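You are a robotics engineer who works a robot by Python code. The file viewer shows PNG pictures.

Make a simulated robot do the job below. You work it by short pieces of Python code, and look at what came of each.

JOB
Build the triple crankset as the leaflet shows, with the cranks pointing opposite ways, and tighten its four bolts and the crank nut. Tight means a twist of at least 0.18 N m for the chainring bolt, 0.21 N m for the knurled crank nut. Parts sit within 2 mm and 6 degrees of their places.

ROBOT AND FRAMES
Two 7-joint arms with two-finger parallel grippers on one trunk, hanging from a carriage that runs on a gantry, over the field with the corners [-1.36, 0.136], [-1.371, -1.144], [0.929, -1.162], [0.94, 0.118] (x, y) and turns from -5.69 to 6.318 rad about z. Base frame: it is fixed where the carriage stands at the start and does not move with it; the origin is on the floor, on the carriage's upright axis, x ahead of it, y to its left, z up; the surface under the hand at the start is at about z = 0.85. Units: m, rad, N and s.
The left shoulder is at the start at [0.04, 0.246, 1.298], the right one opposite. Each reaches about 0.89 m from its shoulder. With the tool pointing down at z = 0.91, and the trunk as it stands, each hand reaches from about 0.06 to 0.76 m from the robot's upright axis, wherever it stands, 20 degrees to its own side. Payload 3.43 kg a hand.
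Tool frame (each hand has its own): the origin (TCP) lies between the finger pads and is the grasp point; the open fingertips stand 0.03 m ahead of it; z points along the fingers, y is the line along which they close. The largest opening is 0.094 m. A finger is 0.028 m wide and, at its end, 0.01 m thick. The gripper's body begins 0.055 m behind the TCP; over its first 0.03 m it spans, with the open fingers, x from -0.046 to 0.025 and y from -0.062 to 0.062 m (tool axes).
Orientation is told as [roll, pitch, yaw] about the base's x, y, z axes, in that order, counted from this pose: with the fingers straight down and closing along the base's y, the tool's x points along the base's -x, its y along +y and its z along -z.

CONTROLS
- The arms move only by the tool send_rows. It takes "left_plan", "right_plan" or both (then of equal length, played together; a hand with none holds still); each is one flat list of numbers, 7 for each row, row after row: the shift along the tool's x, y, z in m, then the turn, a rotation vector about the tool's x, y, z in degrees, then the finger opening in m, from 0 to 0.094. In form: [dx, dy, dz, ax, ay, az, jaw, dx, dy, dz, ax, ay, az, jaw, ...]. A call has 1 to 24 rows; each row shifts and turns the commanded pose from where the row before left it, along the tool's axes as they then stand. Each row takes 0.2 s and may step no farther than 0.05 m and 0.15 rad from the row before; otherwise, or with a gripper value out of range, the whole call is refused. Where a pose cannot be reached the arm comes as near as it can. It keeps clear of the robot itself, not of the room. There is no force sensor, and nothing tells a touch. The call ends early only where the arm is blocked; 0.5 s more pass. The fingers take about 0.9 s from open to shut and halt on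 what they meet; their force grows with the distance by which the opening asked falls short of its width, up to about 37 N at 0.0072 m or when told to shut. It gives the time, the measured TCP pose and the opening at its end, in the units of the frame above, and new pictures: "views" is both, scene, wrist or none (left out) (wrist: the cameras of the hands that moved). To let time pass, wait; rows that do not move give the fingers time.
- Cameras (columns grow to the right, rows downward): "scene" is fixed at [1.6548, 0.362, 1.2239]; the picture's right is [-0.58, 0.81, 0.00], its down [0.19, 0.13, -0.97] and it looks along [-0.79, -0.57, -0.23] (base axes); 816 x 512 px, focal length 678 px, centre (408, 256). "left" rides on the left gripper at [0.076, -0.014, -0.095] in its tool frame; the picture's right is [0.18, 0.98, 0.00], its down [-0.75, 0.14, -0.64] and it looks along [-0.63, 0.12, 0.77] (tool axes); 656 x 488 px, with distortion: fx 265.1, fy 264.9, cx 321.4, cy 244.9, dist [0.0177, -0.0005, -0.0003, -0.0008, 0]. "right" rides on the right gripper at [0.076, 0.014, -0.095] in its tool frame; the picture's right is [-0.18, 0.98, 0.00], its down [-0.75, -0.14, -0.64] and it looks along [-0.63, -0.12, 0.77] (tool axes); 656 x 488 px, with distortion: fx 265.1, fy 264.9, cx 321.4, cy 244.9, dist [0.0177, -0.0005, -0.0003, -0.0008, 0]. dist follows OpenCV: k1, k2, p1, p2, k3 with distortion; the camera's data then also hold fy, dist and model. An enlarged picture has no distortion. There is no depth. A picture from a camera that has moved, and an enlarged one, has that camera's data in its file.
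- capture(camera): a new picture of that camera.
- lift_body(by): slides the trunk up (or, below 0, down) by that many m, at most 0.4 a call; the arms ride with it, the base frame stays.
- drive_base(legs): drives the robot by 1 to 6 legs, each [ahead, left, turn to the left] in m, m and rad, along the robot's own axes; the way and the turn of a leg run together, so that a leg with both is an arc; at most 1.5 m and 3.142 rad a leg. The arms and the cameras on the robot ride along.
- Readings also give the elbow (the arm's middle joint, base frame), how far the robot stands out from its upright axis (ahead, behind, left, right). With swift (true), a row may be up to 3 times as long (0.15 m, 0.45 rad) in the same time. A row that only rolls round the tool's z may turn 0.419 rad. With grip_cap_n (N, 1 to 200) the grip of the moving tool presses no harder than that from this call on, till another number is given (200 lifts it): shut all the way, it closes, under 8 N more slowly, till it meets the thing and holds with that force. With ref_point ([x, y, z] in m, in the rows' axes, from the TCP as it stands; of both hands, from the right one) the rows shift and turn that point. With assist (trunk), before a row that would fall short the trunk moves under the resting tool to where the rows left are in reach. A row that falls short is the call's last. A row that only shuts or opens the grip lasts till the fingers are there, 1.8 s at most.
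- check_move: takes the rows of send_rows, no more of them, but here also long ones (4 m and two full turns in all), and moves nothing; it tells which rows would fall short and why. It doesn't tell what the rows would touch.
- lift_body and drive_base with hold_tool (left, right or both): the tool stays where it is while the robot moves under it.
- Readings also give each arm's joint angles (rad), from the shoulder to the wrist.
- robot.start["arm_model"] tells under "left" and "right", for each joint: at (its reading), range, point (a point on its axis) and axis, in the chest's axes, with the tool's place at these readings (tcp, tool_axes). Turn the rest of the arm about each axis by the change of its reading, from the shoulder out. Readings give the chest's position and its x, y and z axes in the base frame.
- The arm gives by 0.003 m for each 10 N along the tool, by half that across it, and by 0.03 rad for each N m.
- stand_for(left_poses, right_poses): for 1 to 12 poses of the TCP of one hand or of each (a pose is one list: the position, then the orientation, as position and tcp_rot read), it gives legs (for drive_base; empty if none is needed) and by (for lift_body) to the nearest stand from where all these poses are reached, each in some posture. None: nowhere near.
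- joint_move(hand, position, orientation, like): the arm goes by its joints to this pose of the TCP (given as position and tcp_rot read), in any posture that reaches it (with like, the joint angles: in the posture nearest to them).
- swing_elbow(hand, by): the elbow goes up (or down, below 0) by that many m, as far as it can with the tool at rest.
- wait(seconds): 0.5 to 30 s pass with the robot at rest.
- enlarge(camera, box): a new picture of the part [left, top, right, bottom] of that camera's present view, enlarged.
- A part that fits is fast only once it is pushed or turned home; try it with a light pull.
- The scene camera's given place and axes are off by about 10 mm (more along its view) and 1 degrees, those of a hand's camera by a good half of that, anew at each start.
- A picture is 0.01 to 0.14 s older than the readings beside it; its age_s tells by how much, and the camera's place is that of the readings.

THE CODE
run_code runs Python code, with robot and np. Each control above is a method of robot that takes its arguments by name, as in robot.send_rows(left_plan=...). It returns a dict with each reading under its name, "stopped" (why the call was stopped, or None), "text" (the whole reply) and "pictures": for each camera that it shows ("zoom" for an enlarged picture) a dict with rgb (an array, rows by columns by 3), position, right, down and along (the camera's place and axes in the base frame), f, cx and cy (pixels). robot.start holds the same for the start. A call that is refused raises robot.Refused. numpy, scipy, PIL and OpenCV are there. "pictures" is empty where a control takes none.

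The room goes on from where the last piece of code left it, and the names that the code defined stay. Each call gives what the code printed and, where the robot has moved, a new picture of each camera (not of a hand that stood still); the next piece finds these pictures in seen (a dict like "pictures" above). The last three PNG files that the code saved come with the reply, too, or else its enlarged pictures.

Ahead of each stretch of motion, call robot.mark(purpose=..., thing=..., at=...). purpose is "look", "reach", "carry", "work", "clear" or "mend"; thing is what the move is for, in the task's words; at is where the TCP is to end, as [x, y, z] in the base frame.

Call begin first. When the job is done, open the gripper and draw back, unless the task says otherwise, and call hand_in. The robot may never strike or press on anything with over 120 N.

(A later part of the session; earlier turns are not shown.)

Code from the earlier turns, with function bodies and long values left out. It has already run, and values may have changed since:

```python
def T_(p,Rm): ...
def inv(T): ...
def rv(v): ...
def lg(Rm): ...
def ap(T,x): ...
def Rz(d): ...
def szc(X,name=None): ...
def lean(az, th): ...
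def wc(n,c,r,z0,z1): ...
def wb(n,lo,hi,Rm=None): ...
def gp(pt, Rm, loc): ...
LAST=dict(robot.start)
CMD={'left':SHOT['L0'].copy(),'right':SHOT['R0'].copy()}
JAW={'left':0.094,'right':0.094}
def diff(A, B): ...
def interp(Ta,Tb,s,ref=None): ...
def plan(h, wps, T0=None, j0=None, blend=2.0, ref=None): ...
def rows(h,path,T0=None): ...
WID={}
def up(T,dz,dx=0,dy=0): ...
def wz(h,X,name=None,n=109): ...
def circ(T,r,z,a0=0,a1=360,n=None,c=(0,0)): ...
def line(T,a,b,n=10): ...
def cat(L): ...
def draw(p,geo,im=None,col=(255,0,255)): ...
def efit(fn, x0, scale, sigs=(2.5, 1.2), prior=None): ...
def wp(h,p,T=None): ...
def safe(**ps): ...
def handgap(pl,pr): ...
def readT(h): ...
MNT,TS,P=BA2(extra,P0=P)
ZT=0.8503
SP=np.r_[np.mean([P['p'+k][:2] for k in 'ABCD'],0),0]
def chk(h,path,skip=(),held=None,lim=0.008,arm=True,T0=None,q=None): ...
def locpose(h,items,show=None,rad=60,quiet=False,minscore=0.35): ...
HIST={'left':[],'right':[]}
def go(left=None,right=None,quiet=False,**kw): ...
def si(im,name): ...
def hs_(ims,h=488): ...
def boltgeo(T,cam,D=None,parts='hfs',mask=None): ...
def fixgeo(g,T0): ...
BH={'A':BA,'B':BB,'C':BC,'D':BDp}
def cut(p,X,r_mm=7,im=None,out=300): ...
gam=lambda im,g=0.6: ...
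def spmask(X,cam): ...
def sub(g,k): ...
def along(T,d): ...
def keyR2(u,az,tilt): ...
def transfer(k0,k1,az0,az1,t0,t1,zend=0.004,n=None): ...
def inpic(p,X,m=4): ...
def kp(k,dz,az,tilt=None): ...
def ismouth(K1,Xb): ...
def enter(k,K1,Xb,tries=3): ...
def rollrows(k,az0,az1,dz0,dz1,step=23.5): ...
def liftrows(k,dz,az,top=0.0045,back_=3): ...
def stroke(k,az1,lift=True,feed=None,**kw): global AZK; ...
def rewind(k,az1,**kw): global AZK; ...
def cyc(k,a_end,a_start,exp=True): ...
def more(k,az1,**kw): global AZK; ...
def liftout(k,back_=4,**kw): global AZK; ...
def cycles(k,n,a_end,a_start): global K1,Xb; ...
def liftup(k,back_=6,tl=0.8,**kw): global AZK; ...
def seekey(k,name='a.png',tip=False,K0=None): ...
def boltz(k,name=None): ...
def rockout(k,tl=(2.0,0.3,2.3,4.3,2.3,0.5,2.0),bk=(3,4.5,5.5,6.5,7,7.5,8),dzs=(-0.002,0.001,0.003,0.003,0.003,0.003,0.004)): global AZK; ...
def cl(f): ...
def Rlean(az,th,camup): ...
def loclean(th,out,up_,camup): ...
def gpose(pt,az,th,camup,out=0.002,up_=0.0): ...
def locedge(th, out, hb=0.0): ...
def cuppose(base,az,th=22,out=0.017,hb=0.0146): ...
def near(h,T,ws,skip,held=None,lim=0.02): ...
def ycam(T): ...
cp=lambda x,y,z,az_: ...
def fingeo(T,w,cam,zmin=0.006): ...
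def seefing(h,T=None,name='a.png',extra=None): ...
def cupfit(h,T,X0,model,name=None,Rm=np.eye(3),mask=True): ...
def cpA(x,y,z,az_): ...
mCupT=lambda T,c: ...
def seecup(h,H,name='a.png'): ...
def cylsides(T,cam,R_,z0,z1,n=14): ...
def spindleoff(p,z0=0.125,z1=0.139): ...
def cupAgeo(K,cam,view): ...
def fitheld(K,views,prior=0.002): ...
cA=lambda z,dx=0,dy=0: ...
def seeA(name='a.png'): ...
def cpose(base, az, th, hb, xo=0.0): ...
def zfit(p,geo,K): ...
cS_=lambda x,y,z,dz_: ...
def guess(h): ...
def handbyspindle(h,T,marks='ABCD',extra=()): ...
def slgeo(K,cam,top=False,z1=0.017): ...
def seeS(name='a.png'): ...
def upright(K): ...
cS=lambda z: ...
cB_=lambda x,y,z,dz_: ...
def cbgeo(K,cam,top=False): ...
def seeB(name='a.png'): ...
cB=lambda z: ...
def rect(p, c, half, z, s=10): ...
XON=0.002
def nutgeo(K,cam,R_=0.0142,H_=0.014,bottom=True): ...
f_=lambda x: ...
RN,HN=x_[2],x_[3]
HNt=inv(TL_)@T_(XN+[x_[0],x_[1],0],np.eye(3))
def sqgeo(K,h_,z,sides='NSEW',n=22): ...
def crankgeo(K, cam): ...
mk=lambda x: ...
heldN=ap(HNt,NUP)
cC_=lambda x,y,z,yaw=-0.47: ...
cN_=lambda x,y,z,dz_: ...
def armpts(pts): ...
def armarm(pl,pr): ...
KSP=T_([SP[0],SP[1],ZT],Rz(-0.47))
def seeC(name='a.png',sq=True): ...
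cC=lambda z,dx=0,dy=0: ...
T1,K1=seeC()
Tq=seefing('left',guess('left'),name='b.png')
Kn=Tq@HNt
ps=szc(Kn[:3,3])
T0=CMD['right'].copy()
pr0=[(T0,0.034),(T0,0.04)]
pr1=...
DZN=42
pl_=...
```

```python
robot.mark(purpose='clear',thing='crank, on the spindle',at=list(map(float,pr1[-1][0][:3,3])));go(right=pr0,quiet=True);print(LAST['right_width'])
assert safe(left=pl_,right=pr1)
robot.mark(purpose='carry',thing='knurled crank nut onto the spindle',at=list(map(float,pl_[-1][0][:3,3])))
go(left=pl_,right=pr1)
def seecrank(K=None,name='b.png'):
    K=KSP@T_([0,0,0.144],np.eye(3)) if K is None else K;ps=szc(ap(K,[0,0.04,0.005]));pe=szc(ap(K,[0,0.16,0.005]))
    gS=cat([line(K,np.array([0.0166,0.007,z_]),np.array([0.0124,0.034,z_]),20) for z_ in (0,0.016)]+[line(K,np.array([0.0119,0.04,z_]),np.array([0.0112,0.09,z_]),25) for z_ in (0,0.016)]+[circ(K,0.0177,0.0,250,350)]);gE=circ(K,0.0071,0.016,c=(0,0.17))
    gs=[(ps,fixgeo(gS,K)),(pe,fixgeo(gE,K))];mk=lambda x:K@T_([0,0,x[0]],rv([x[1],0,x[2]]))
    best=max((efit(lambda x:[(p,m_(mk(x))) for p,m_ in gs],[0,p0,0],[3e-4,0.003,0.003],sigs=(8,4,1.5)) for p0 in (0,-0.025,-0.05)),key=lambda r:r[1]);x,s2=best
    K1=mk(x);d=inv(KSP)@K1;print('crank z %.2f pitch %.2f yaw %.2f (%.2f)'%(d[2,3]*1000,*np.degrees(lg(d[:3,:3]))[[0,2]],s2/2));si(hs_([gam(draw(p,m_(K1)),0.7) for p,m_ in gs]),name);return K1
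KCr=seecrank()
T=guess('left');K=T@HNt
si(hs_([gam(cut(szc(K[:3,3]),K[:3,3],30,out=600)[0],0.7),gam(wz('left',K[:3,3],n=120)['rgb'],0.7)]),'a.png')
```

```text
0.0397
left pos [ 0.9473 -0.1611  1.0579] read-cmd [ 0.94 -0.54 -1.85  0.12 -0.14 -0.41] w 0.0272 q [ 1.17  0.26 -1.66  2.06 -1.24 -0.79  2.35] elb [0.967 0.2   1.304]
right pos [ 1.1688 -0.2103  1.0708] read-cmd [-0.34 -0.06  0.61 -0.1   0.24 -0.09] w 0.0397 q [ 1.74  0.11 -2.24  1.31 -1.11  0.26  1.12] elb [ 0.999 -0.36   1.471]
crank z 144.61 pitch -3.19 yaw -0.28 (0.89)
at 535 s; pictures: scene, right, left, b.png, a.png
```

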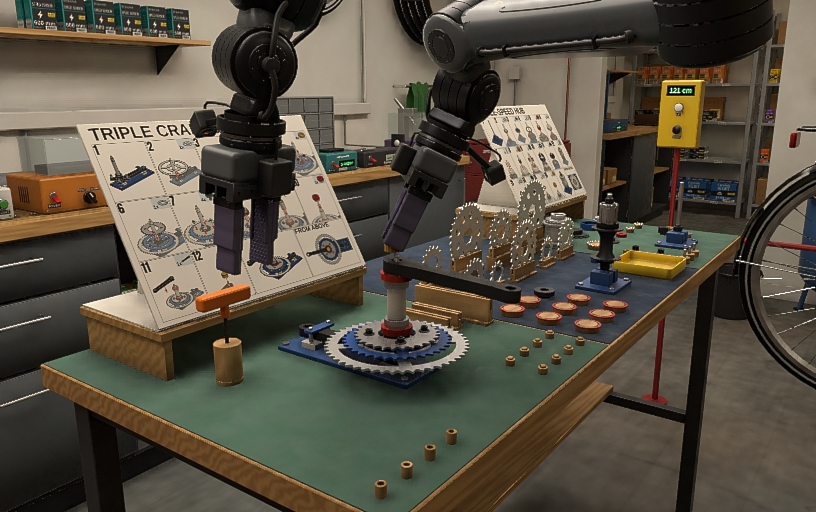

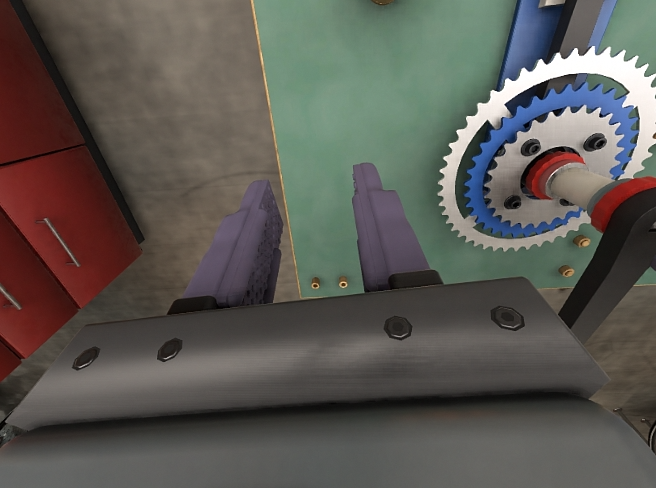

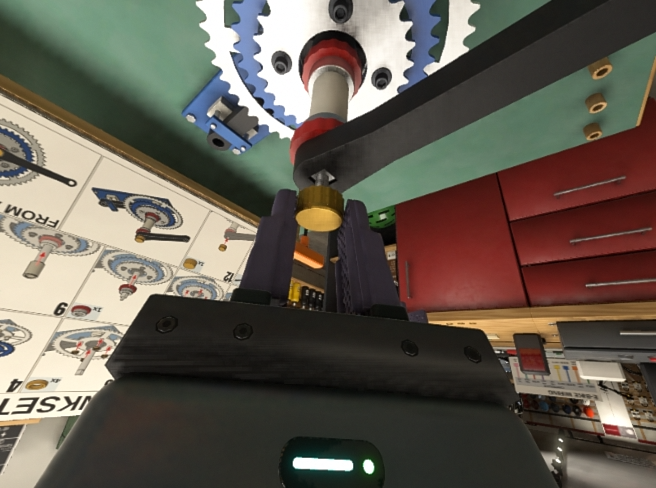

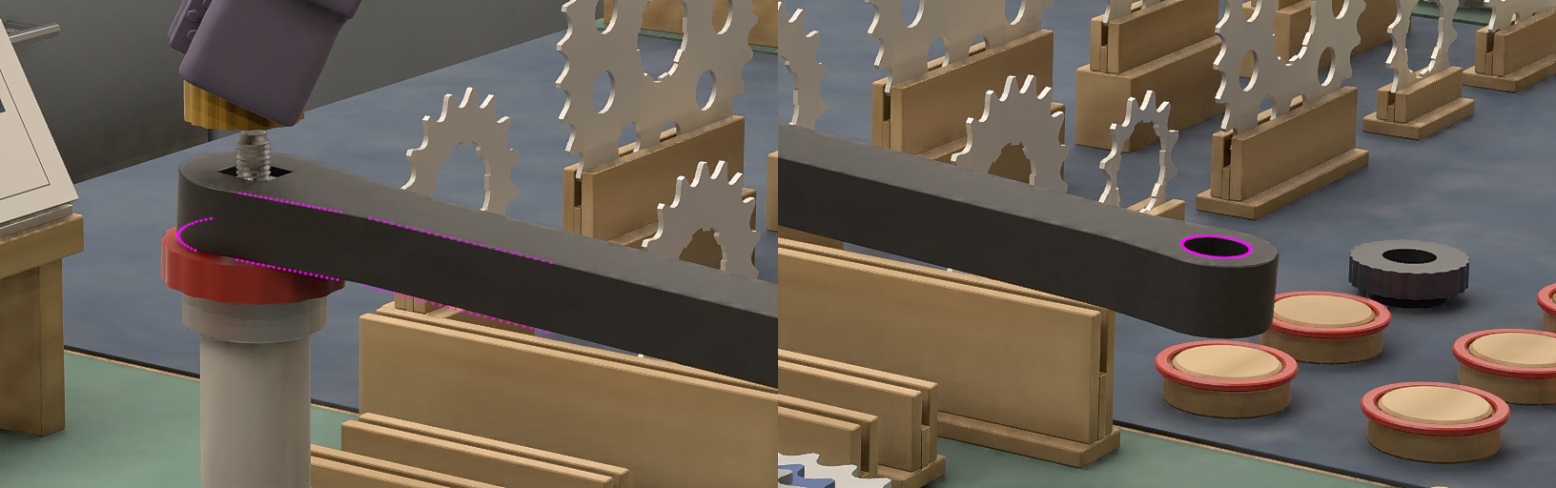

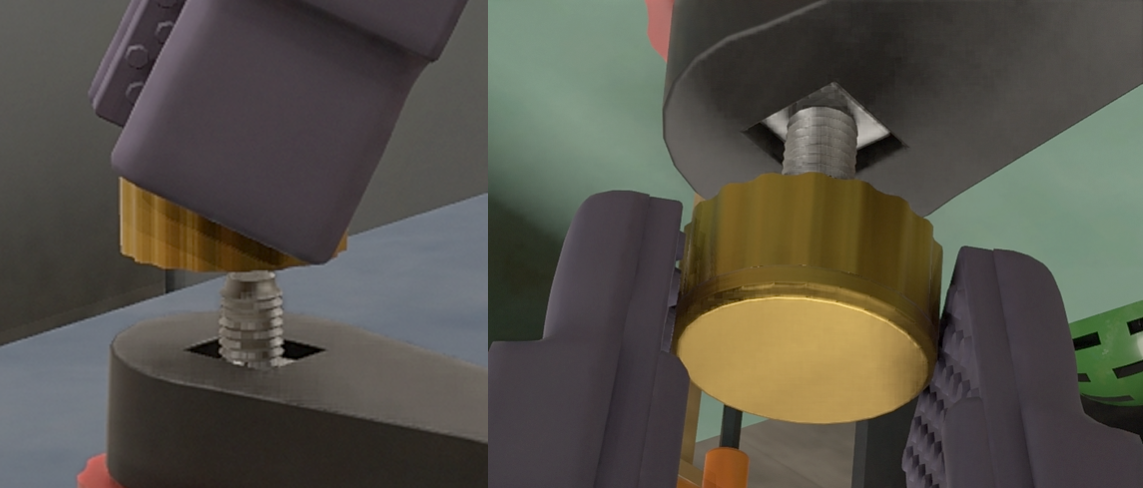

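```python
def threadoff(p,z0=0.1615,z1=0.166):
    T0_=T_([SP[0],SP[1],ZT],np.eye(3));g=cylsides(T0_,p['position'],0.0038,z0,z1,24);m_=fixgeo(g,T0_);d=T0_[:3,3]-p['position'];u=np.cross(d,[0,0,1.]);u/=np.linalg.norm(u)
    x_,s_=efit(lambda x:[(p,m_(T_(T0_[:3,3]+u*x[0],np.eye(3))))],np.zeros(1),[3e-4],sigs=(8,4,2));return u*x_[0],s_,m_(T_(T0_[:3,3]+u*x_[0],np.eye(3)))
def occl(h,T,w):
    Ti=inv(T)
    def f(X,cam):
        X=ap(Ti,X);c=ap(Ti,cam);d=c-X;d/=np.linalg.norm(d,axis=1,keepdims=True);ok=np.ones(len(X),bool)
        for t in np.arange(0.0,0.06,0.0007):
            Y=X+d*t;ay=np.abs(Y[:,1])-w/2
            ok&=~((np.abs(Y[:,0])<0.0152)&(Y[:,2]<0.0312)&(ay>-0.0003)&(ay<np.where(Y[:,2]>0.003,0.011,0.0165)))
        return ok
    return f
def seeN(name='a.png',thread=True,T=None):
    T=guess('left') if T is None else T;cam=(T@MNT['left'])[:3,3];ms=[]
    for j in 'ABCD':
        if spmask(BH[j][None],cam)[0]:ms.append(('b'+j,BH[j],fixgeo(boltgeo(T_(BH[j],np.eye(3)),cam,parts='hf'),T_(BH[j],np.eye(3)))))
    try:T1,obs=locpose('left',ms,None,rad=25,quiet=True,minscore=0.6)
    except Exception as ex:T1=T;print('no marks')
    K=T1@HNt;p1=wp('left',wz('left',ap(K,[0,0,0.003])),T1);ps=szc(K[:3,3]);ex_=[]
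    if thread:
        o_,s_,g1=threadoff(p1);o2,s2,g2=threadoff(ps);print('thread off: left',(o_*1000).round(2),round(s_,2),'scene',(o2*1000).round(2),round(s2,2))
        T1=T_(T1[:3,3]-o_,T1[:3,:3]);p1=wp('left',p1,T1);K=T1@HNt
    oc=occl('left',T1,LAST['left_width']);vs=[]
    for p in (ps,p1):
        g=nutgeo(K,p['position'],RN,HN);vs.append((p,sub(g,oc(g[0],p['position']))))
    K1,s2,ims=fitheld(K,vs,prior=0.004)
    print('nut base - spindle',((K1[:3,3]-[SP[0],SP[1],ZT])*1000).round(2),'axis',np.degrees(K1[:2,2]).round(2),round(s2,2),'| by hand',((K[:3,3]-[SP[0],SP[1],ZT])*1000).round(2),np.degrees(K[:2,2]).round(2),'true-cmd',diff(CMD['left'],T1))
    si(hs_([gam(cut(ps,ap(K,[0,0,0.002]),26,im=ims[0],out=600)[0],0.7),gam(ims[1],0.7)]),name);return T1,K1
T1,K1=seeN()
```

```text
res [0.02 0.04 0.03] true-cmd [ 1.28 -0.14 -1.2   0.11 -0.12 -0.44] true-read [0.34 0.4  0.64]
thread off: left [ 0.43  0.46 -0.  ] 0.74 scene [ 0.08 -0.1  -0.  ] 0.55
nut base - spindle [  1.87  -1.16 173.36] axis [-1.24  0.06] 0.76 | by hand [  0.87  -0.57 173.8 ] [-0.12 -0.11] true-cmd [ 0.85 -0.6  -1.2   0.11 -0.12 -0.44]
at 535 s; pictures: a.png
```

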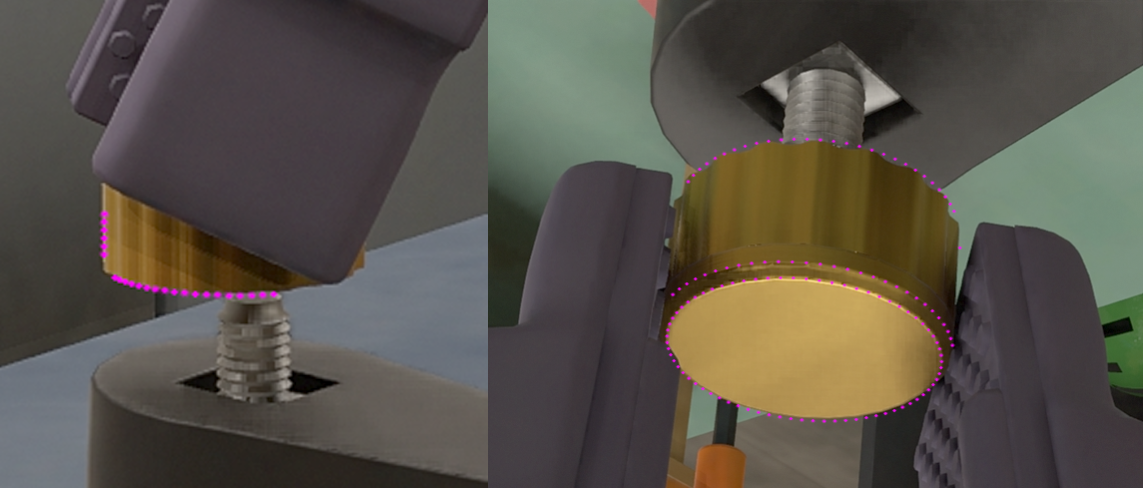

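```python
Kin=inv(T1)@K1;HNt=T_(Kin[:3,3],interp(HNt,Kin,0.5)[:3,:3]);HIST['left'][-1]['true']=T1.copy()
CMD['left']=T_(0.65*T1[:3,3]+0.35*CMD['left'][:3,3],T1[:3,:3]);RNu=upright(T1@HNt)
cN=lambda z,d=0:T_([SP[0],SP[1],ZT+z],Rz(-d)@RNu)@inv(HNt)
go(left=[(cN(0.1725),0.0),(cN(0.1705),0.0),(cN(0.1683),0.0)])
T1,K1=seeN()
```

```text
left pos [ 0.9456 -0.1599  1.0545] read-cmd [-0.13  0.31  0.08 -0.21 -0.19  0.57] w 0.0272 q [ 1.16  0.26 -1.66  2.05 -1.22 -0.79  2.34] elb [0.968 0.206 1.298]
res [0.07 0.05 0.06] true-cmd [ 0.84  1.02  0.3  -0.21 -0.16  0.58] true-read [0.97 0.71 0.22]
thread off: left [ 1.45  1.54 -0.  ] 0.37 scene [-2.6   3.49  0.  ] 0.28
nut base - spindle [ -0.74  -0.41 168.66] axis [-0.1   0.19] 0.82 | by hand [ -0.44  -0.59 168.65] [-0.16  0.21] true-cmd [-0.61 -0.52  0.3  -0.21 -0.16  0.58]
at 536 s; pictures: scene, left, a.png
```

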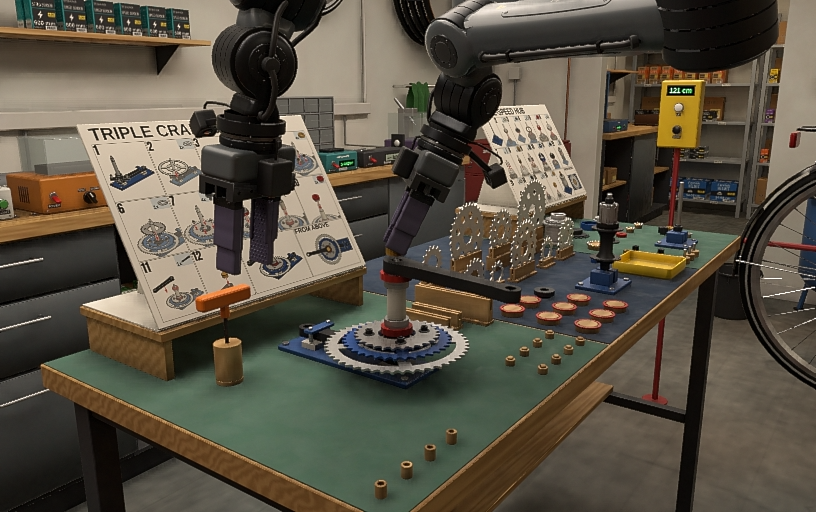

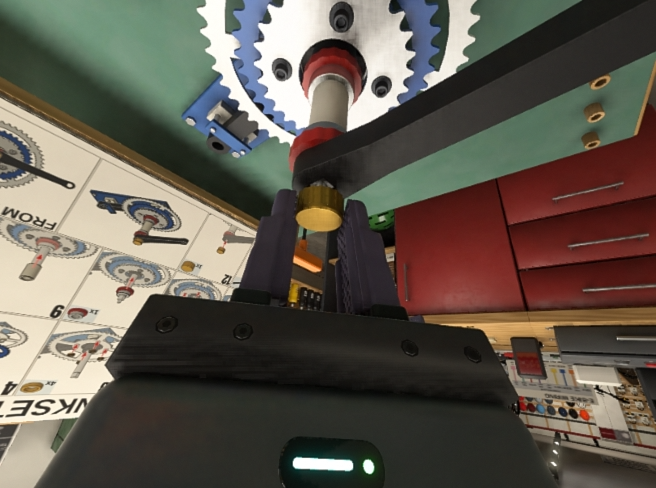

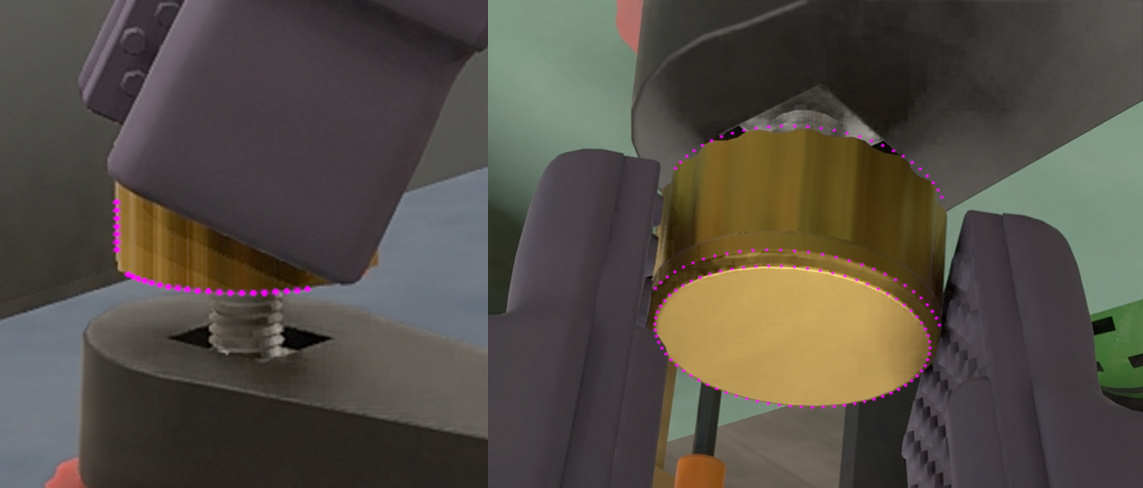

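```python
def seeN(name='a.png',T=None):
    T=guess('left') if T is None else T;cam=(T@MNT['left'])[:3,3];ms=[]
    for j in 'ABCD':
        if spmask(BH[j][None],cam)[0]:ms.append(('b'+j,BH[j],fixgeo(boltgeo(T_(BH[j],np.eye(3)),cam,parts='hf'),T_(BH[j],np.eye(3)))))
    try:T1,obs=locpose('left',ms,None,rad=25,quiet=True,minscore=0.6);T1=up(T1,0,-0.00043,-0.00035)
    except Exception as ex:T1=T;print('no marks')
    K=T1@HNt;p1=wp('left',wz('left',ap(K,[0,0,0.003])),T1);ps=szc(K[:3,3])
    oc=occl('left',T1,LAST['left_width']);vs=[]
    for p in (ps,p1):
        g=nutgeo(K,p['position'],RN,HN);vs.append((p,sub(g,oc(g[0],p['position']))))
    K1,s2,ims=fitheld(K,vs,prior=0.004)
    print('nut base - spindle',((K1[:3,3]-[SP[0],SP[1],ZT])*1000).round(2),'axis',np.degrees(K1[:2,2]).round(2),round(s2,2),'| by hand',((K[:3,3]-[SP[0],SP[1],ZT])*1000).round(2),np.degrees(K[:2,2]).round(2),'true-cmd',diff(CMD['left'],T1))
    si(hs_([gam(cut(ps,ap(K,[0,0,0.002]),26,im=ims[0],out=600)[0],0.7),gam(ims[1],0.7)]),name);return T1,K1
T1,K1=seeN();HIST['left'][-1]['true']=T1.copy();HNt=T_(interp(HNt,inv(T1)@K1,0.5)[:3,3],HNt[:3,:3])
CMD['left']=T_(0.5*T1[:3,3]+0.5*CMD['left'][:3,3],interp(CMD['left'],T1,0.6)[:3,:3]);RNu=upright(T1@HNt)
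go(left=[(cN(0.167),0.0),(cN(0.1655),0.0),(cN(0.164),0.0)])
T1,K1=seeN()
```

```text
res [0.07 0.05 0.06] true-cmd [ 0.84  1.02  0.3  -0.21 -0.16  0.58] true-read [0.97 0.71 0.22]
nut base - spindle [  0.96   0.78 168.78] axis [-1.91  0.13] 0.76 | by hand [  0.58   0.61 168.65] [-0.16  0.21] true-cmd [ 0.41  0.67  0.3  -0.21 -0.16  0.58]
left pos [ 0.9464 -0.1598  1.0491] read-cmd [ 0.07  0.15 -0.27  0.15 -0.05 -0.03] w 0.0272 q [ 1.15  0.26 -1.67  2.04 -1.22 -0.79  2.33] elb [0.965 0.205 1.295]
res [0.01 0.05 0.03] true-cmd [ 0.08  0.62  0.9   0.2  -0.1  -0.01] true-read [0.01 0.47 1.17]
nut base - spindle [ -0.27   0.09 164.7 ] axis [-0.86  0.63] 0.73 | by hand [ -0.29   0.39 164.89] [-0.1 -0.2] true-cmd [-0.35  0.27  0.9   0.2  -0.1  -0.01]
at 537 s; pictures: scene, left, a.png
```

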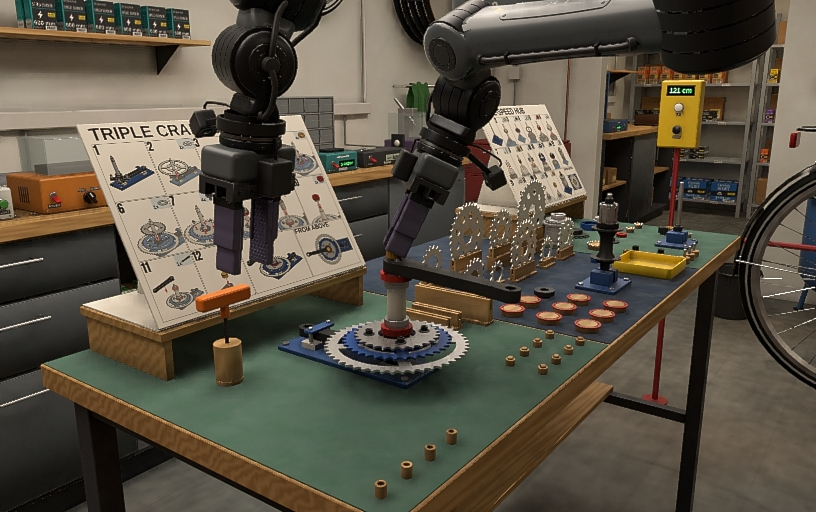

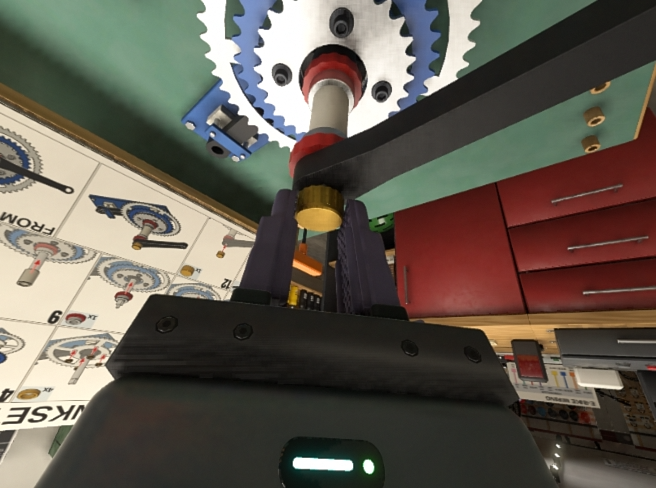

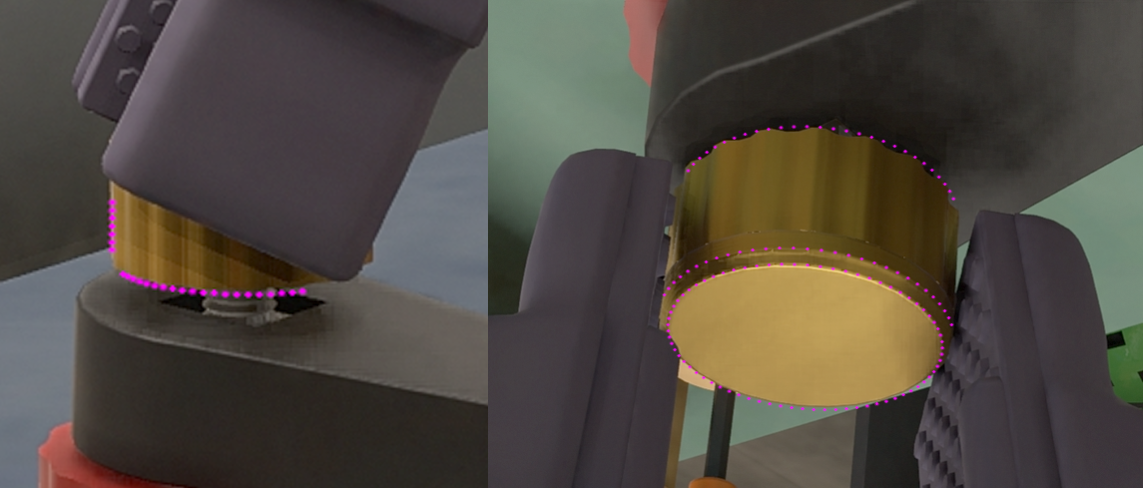

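```python
HIST['left'][-1]['true']=T1.copy();HNt=interp(HNt,inv(T1)@K1,0.4);CMD['left']=T_(CMD['left'][:3,3]+[-0.0001,0.0001,0.0002],interp(CMD['left'],T1,0.6)[:3,:3]);RNu=upright(T1@HNt)
TRp=guess('right')
pl_=[(cN(0.1633),0.0)]+[(cN(0.1633-0.0003*i/7,100*i/7),0.0) for i in range(1,8)]
print(chk('left',pl_,skip=('crankon',)),handgap(pl_,[(TRp,0.04)]),armarm(pl_,[(CMD['right'],0.04)]))
robot.mark(purpose='work',thing='knurled crank nut',at=list(map(float,pl_[-1][0][:3,3])))
print(robot.check_move(left_plan=rows('left',pl_),swift=True)['text'])
go(left=pl_,swift=True)
T1,K1=seeN()
```

```text
left 8 rows; near: [] | arm gap 0.158 thread, ik err 0.0000, margin 0.24 [ 1.4   0.15 -1.8   1.62 -1.13  0.22  0.46]
(99, np.float64(0.1579967332110915), np.float64(3.9859688780191547e-08)) 0.056843193805865784 [0.237, 0.234, 0.226, 0.213, 0.195, 0.174, 0.151, 0.128]
every row is in reach
left pos [ 0.9594 -0.1629  1.0484] read-cmd [-1.81 -0.47  0.51 -0.23  0.45 -0.16] w 0.0272 q [ 1.4   0.15 -1.81  1.61 -1.12  0.23  0.45] elb [0.993 0.165 1.372]
res [0.04 0.04] true-cmd [ 0.56 -0.22  0.59 -0.18  0.4  -0.12] true-read [2.37 0.25 0.08]
nut base - spindle [  0.38  -0.11 163.86] axis [-0.05  0.3 ] 0.79 | by hand [ -0.12  -0.67 163.66] [0.4  0.18] true-cmd [ 0.13 -0.57  0.59 -0.18  0.4  -0.12]
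at 539 s; pictures: scene, left, a.png
```

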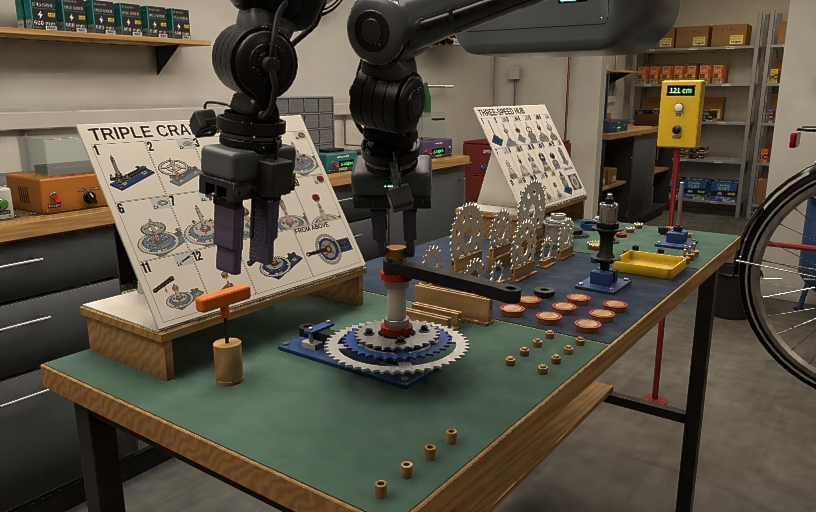

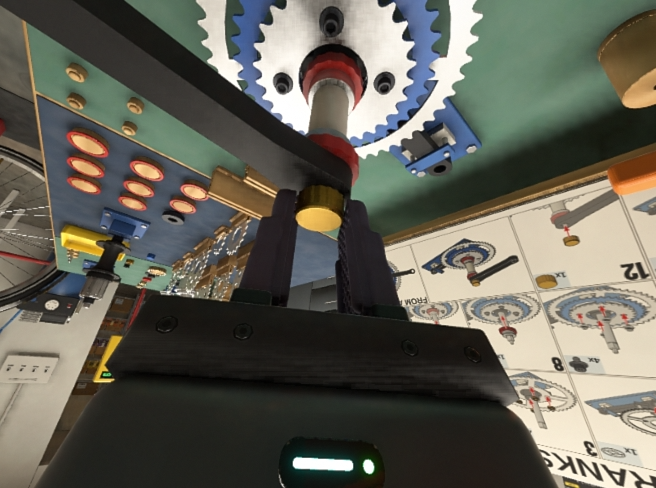

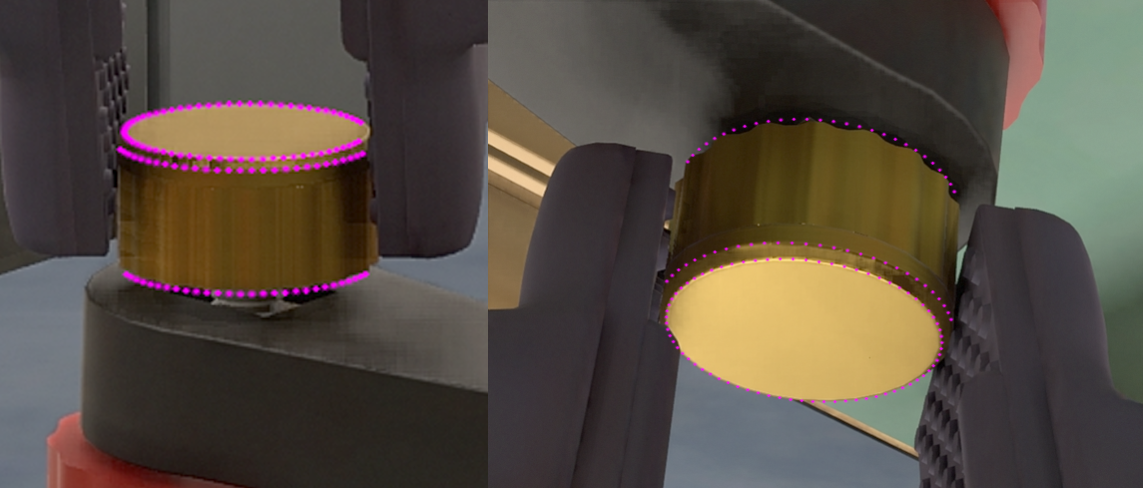

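```python
HIST['left'][-1]['true']=T1.copy();CMD['left']=T_(CMD['left'][:3,3]+[0.0002,-0.0001,0.0003],interp(CMD['left'],T1,0.6)[:3,:3])
ZN=0.16386;AZN=150;NT=100
def upose(az,zt,th=0,xo=0):return gp(np.r_[SP[:2],ZT+zt],lean(az,th),[xo,0,0.03])
T0=CMD['left'].copy();tipc=ap(T0,[XON,0,0.03]);a0=ycam(T0);print(tipc-[SP[0],SP[1],ZT],a0)
pl0=[(T0,0.038)]
pl1=[(upose(a0+(AZN-a0)*s_,np.interp(s_,[0,0.5,1],[tipc[2]-ZT,tipc[2]-ZT,ZN+0.003]),26*(1-min(1,s_*1.15)),XON*(1-s_)),0.038) for s_ in np.arange(1,8)/7]
wc('nuton',SP[:2],0.014,0.16,0.178);WID['left']=0;JAW['left']=0.038
print(chk('left',pl1),handgap(pl1,[(TRp,0.04)]),armarm(pl1,[(CMD['right'],0.04)]));JAW['left']=0.0
print(robot.check_move(left_plan=rows('left',pl0+pl1),swift=True)['text'])
go(left=pl0+pl1,swift=True)
def nutz(name='a.png',z0=None):
    global ZN
    T=guess('left');K=T_([SP[0],SP[1],ZT+(ZN if z0 is None else z0)],np.eye(3));ps=szc(K[:3,3]);g=nutgeo(K,ps['position'],RN,HN);g=sub(g,occl('left',T,LAST['left_width'])(g[0],ps['position']))
    x_,s_,im=zfit(ps,g,K);ZN=K[2,3]-ZT+x_[1];K=T_([SP[0],SP[1],ZT+ZN],np.eye(3))
    p1=wp('left',wz('left',ap(K,[0,0,0.007])),T);g=nutgeo(K,p1['position'],RN,HN,bottom=False);g=sub(g,occl('left',T,LAST['left_width'])(g[0],p1['position']));m_=fixgeo(g,K)
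    x2,s2=efit(lambda x:[(p1,m_(T_(K[:3,3]+[x[0],x[1],0],np.eye(3))))],np.zeros(2),[3e-4,3e-4],sigs=(10,5,2.5,1.2));T1=up(T,0,-x2[0],-x2[1])
    print('nut z %.2f side %.2f (%.2f, %d pts) | hand true-cmd'%(ZN*1000,x_[0]*1000,s_,len(g[0])),diff(CMD['left'],T1),'(%.2f)'%s2,'w',LAST['left_width'],'q7 %.2f'%LAST['left_joint angles'][6])
    si(hs_([gam(cut(ps,ap(K,[0,0,0.002]),28,im=im,out=600)[0],0.7),gam(draw(p1,m_(T_(K[:3,3]+[x2[0],x2[1],0],np.eye(3)))),0.7)]),name);return T1
T1=nutz()
```

```text
[-0.0015 -0.0008  0.1707] 32.35629222304997
left 7 rows; near: [(4.9, 0, 'fing', 'crankon'), (4.9, 0, 'fing', 'nuton')] | arm gap 0.157 thread, ik err 0.0000, margin 0.00 [ 1.31 -0.   -1.71  1.68 -1.47 -0.27  2.74]
(4.9, np.float64(0.15686001881306408), np.float64(3.901313972018839e-05)) 0.08590111069870766 [0.154, 0.171, 0.177, 0.175, 0.167, 0.154, 0.154]
every row is in reach
left pos [ 0.9494 -0.168   1.0457] read-cmd [-3.29 -0.67 -0.79  0.19 -0.1   0.14] w 0.0382 q [ 1.49 -0.05 -1.9   1.73 -1.27 -0.13  2.83] elb [0.994 0.099 1.403]
nut z 163.88 side -0.10 (0.84, 134 pts) | hand true-cmd [-1.53 -0.25 -0.25  0.25 -0.14  0.09] (0.74) w 0.0382 q7 2.83
at 541 s; pictures: scene, left, a.png
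```

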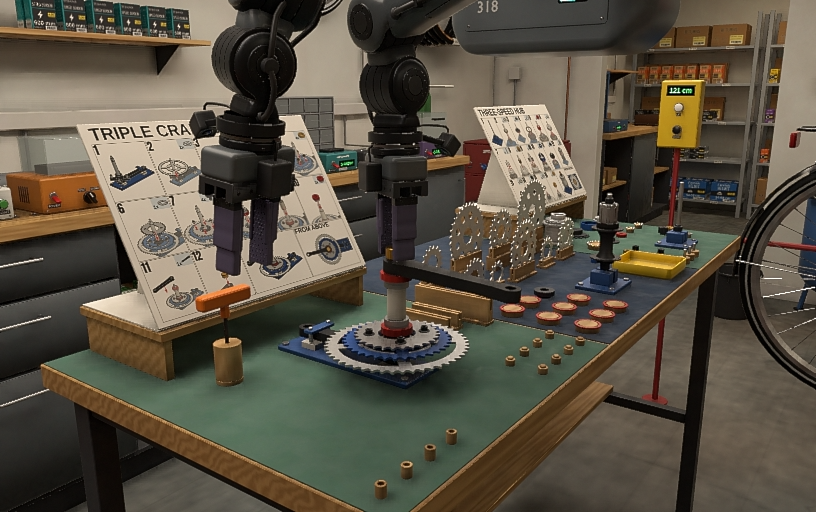

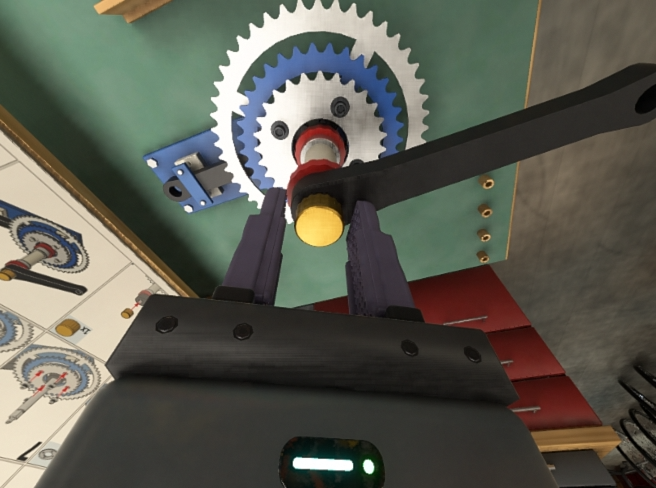

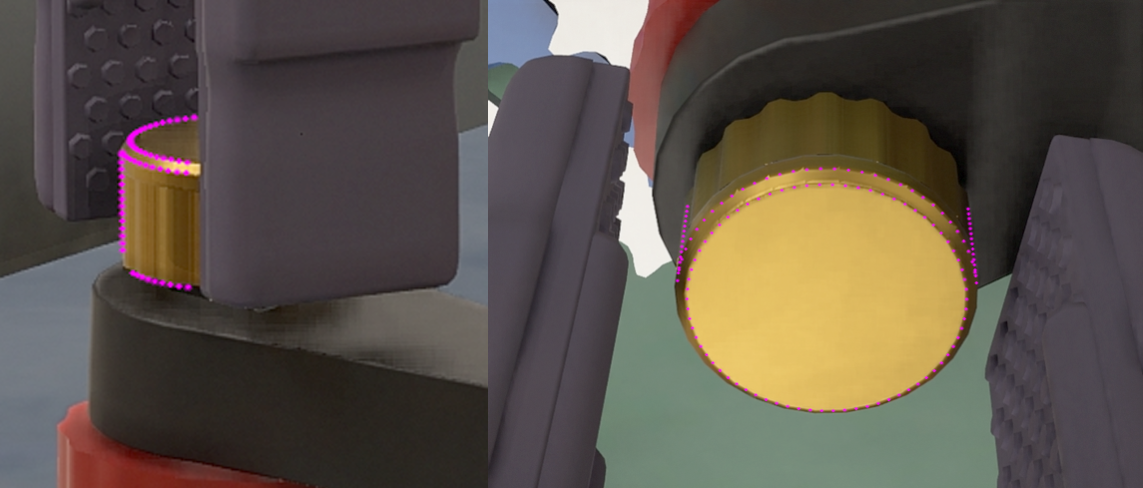

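```python
HIST['left'][-1]['true']=T1.copy();CMD['left']=T_(0.6*T1[:3,3]+0.4*CMD['left'][:3,3],interp(CMD['left'],T1,0.7)[:3,:3])
def nroll(az0,az1,z0,z1,j,step=24.5):
    n=int(np.ceil(abs(az1-az0)/step));return [(upose(az0+(az1-az0)*(i+1)/n,z0+(z1-z0)*(i+1)/n),j) for i in range(n)]
def nstroke(az1,feed=None,close=True,step=24.5,**kw):
    global AZN,NT
    deg=AZN-az1;feed=deg/360*0.001 if feed is None else feed;zt=ZN+0.0032;z_=ZN
    pl_=([(upose(AZN,zt),0.038),(upose(AZN,zt),0.0)] if close else [])+nroll(AZN,az1,zt,zt-feed,0.0,step)
    go(left=pl_,quiet=True,swift=True,**kw);AZN=az1;NT+=deg;T1=nutz('b.png',z_-feed)
    print('  turned %.0f, sank %.2f, total %.0f, yaw lag %.2f'%(deg,(z_-ZN)*1000,NT,diff(CMD['left'],readT('left'))[5]));return T1
pp=nroll(150,-177,ZN+0.003,ZN+0.002,0.0);WID['left']=0.027
print(chk('left',pp,skip=('nuton',)),handgap(pp,[(TRp,0.04)]),robot.check_move(left_plan=rows('left',pp),swift=True)['text'])
print('free yaw lag',diff(CMD['left'],readT('left'))[5])
T1=nstroke(-177,grip_cap_n=25)
```

```text
left 14 rows; near: [(4.9, 13, 'fing', 'crankon')] | arm gap 0.156 thread, ik err 0.0003, margin 0.00 [ 2.03 -0.4  -2.44  1.82 -0.48  0.2  -2.52]
(4.9, np.float64(0.15597567444792956), np.float64(0.00029775936815547505)) 0.05985179079342423 every row is in reach
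free yaw lag 0.08
nut z 162.75 side -0.13 (0.86, 112 pts) | hand true-cmd [-0.21  0.11 -0.53 -0.34 -0.07 -0.25] (0.67) w 0.0271 q7 -2.69
  turned 327, sank 1.14, total 427, yaw lag -0.23
at 546 s; pictures: scene, left, b.png
```

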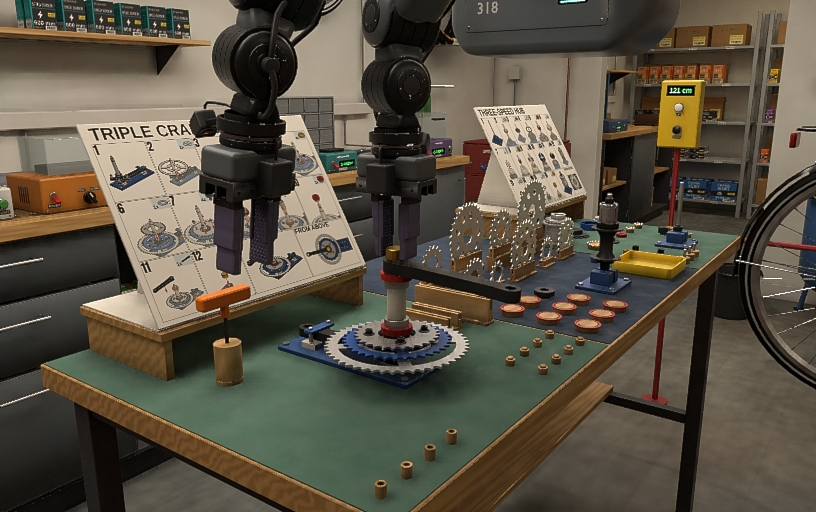

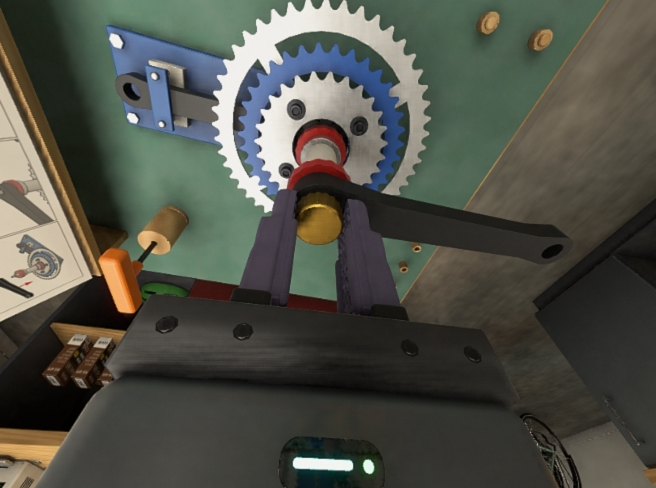

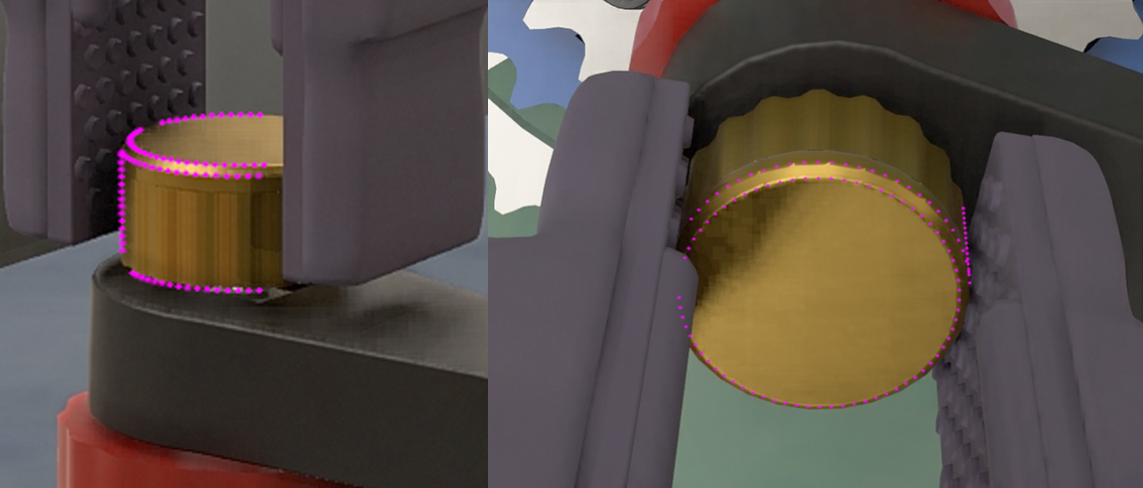

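```python
def nrewind(az1):
    global AZN
    zt=ap(CMD['left'],[0,0,0.03])[2]-ZT
    go(left=[(CMD['left'],0.038)]+nroll(AZN,az1,zt,ZN+0.0032,0.038),quiet=True,swift=True);AZN=az1
    z_=ZN;T1=nutz('a.png');print('  after rewind: nut moved %.2f, free yaw lag %.2f'%((ZN-z_)*1000,diff(CMD['left'],readT('left'))[5]));ZN_=ZN
    HIST['left'][-1]['true']=T1.copy();CMD['left']=T_(0.5*T1[:3,3]+0.5*CMD['left'][:3,3],CMD['left'][:3,:3]);return T1
T1=nrewind(150)
T1=nstroke(-187,feed=337/360*0.00125)
```

```text
nut z 162.73 side -0.18 (0.83, 134 pts) | hand true-cmd [-0.34  0.4  -0.15 -0.16  0.29  0.09] (0.74) w 0.0377 q7 2.82
  after rewind: nut moved -0.01, free yaw lag 0.09
nut z 161.62 side -0.14 (0.83, 115 pts) | hand true-cmd [-0.04 -0.01  0.12 -0.14  0.25 -0.1 ] (0.69) w 0.027 q7 -2.85
  turned 337, sank 1.11, total 764, yaw lag -0.05
at 555 s; pictures: scene, left, a.png, b.png
```

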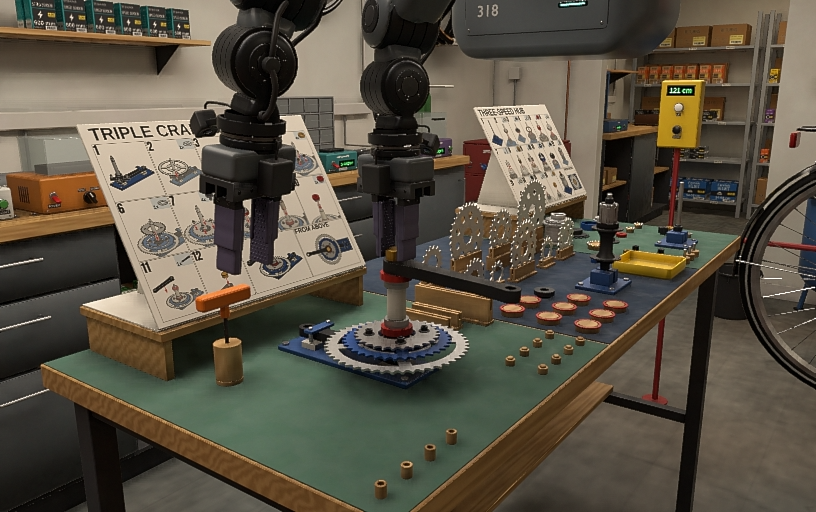

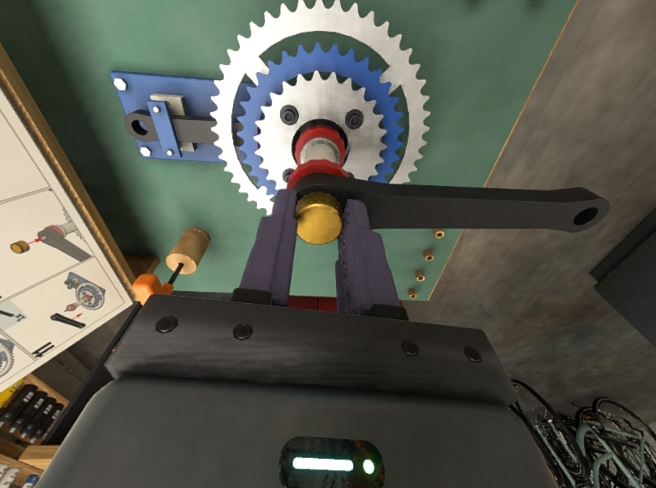

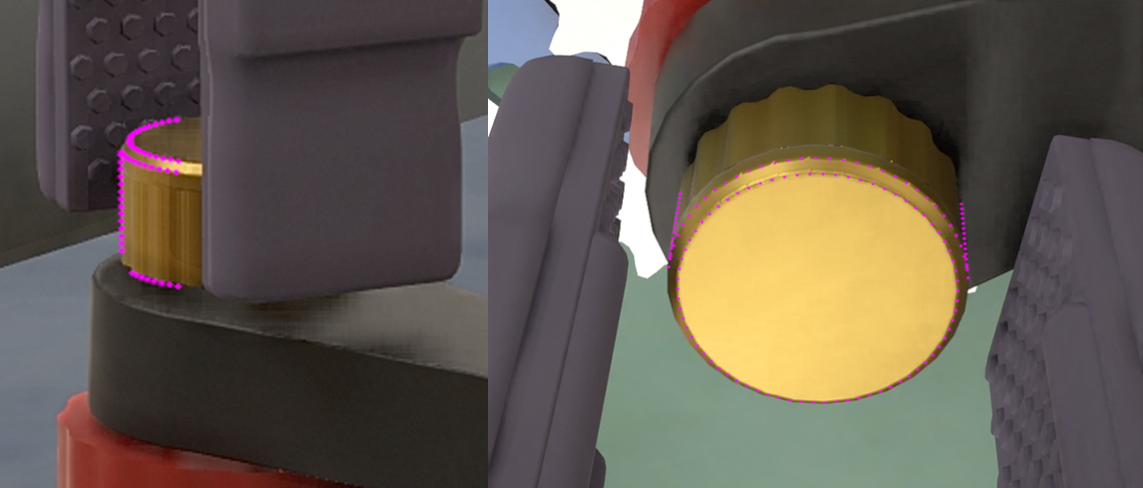

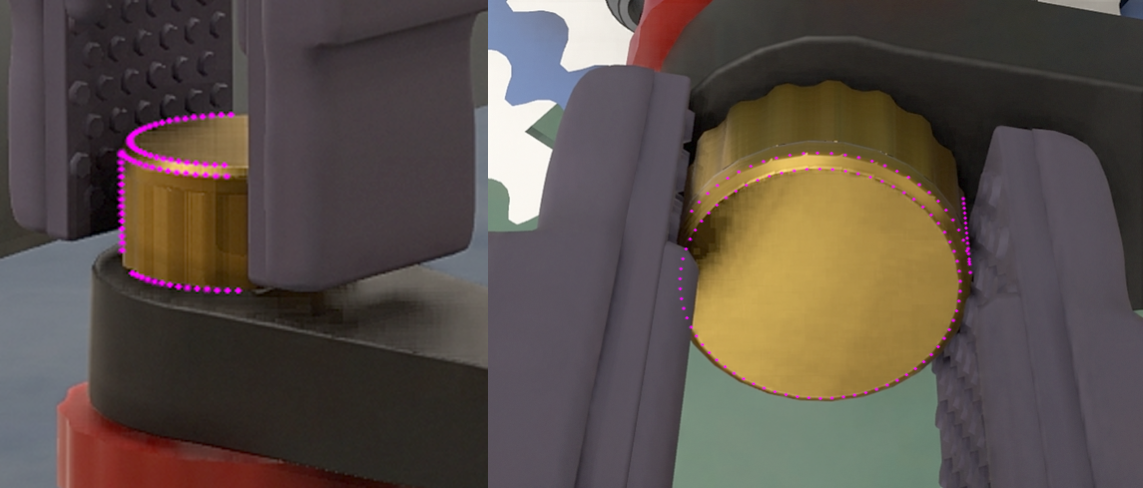

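```python
T1=nrewind(150)
T1=nstroke(-187,feed=337/360*0.00125)
KCr=seecrank(name='c.png')
```

```text
nut z 161.63 side -0.17 (0.84, 134 pts) | hand true-cmd [-1.03 -0.45 -0.61 -0.26  0.01  0.38] (0.75) w 0.0385 q7 2.82
  after rewind: nut moved 0.01, free yaw lag 0.39
nut z 160.45 side -0.17 (0.78, 101 pts) | hand true-cmd [-0.3   0.22 -0.72 -0.17  0.02  0.01] (0.70) w 0.027 q7 -2.87
  turned 337, sank 1.18, total 1101, yaw lag -0.08
crank z 144.54 pitch -2.13 yaw -0.46 (0.89)
at 564 s; pictures: scene, a.png, b.png, c.png
```

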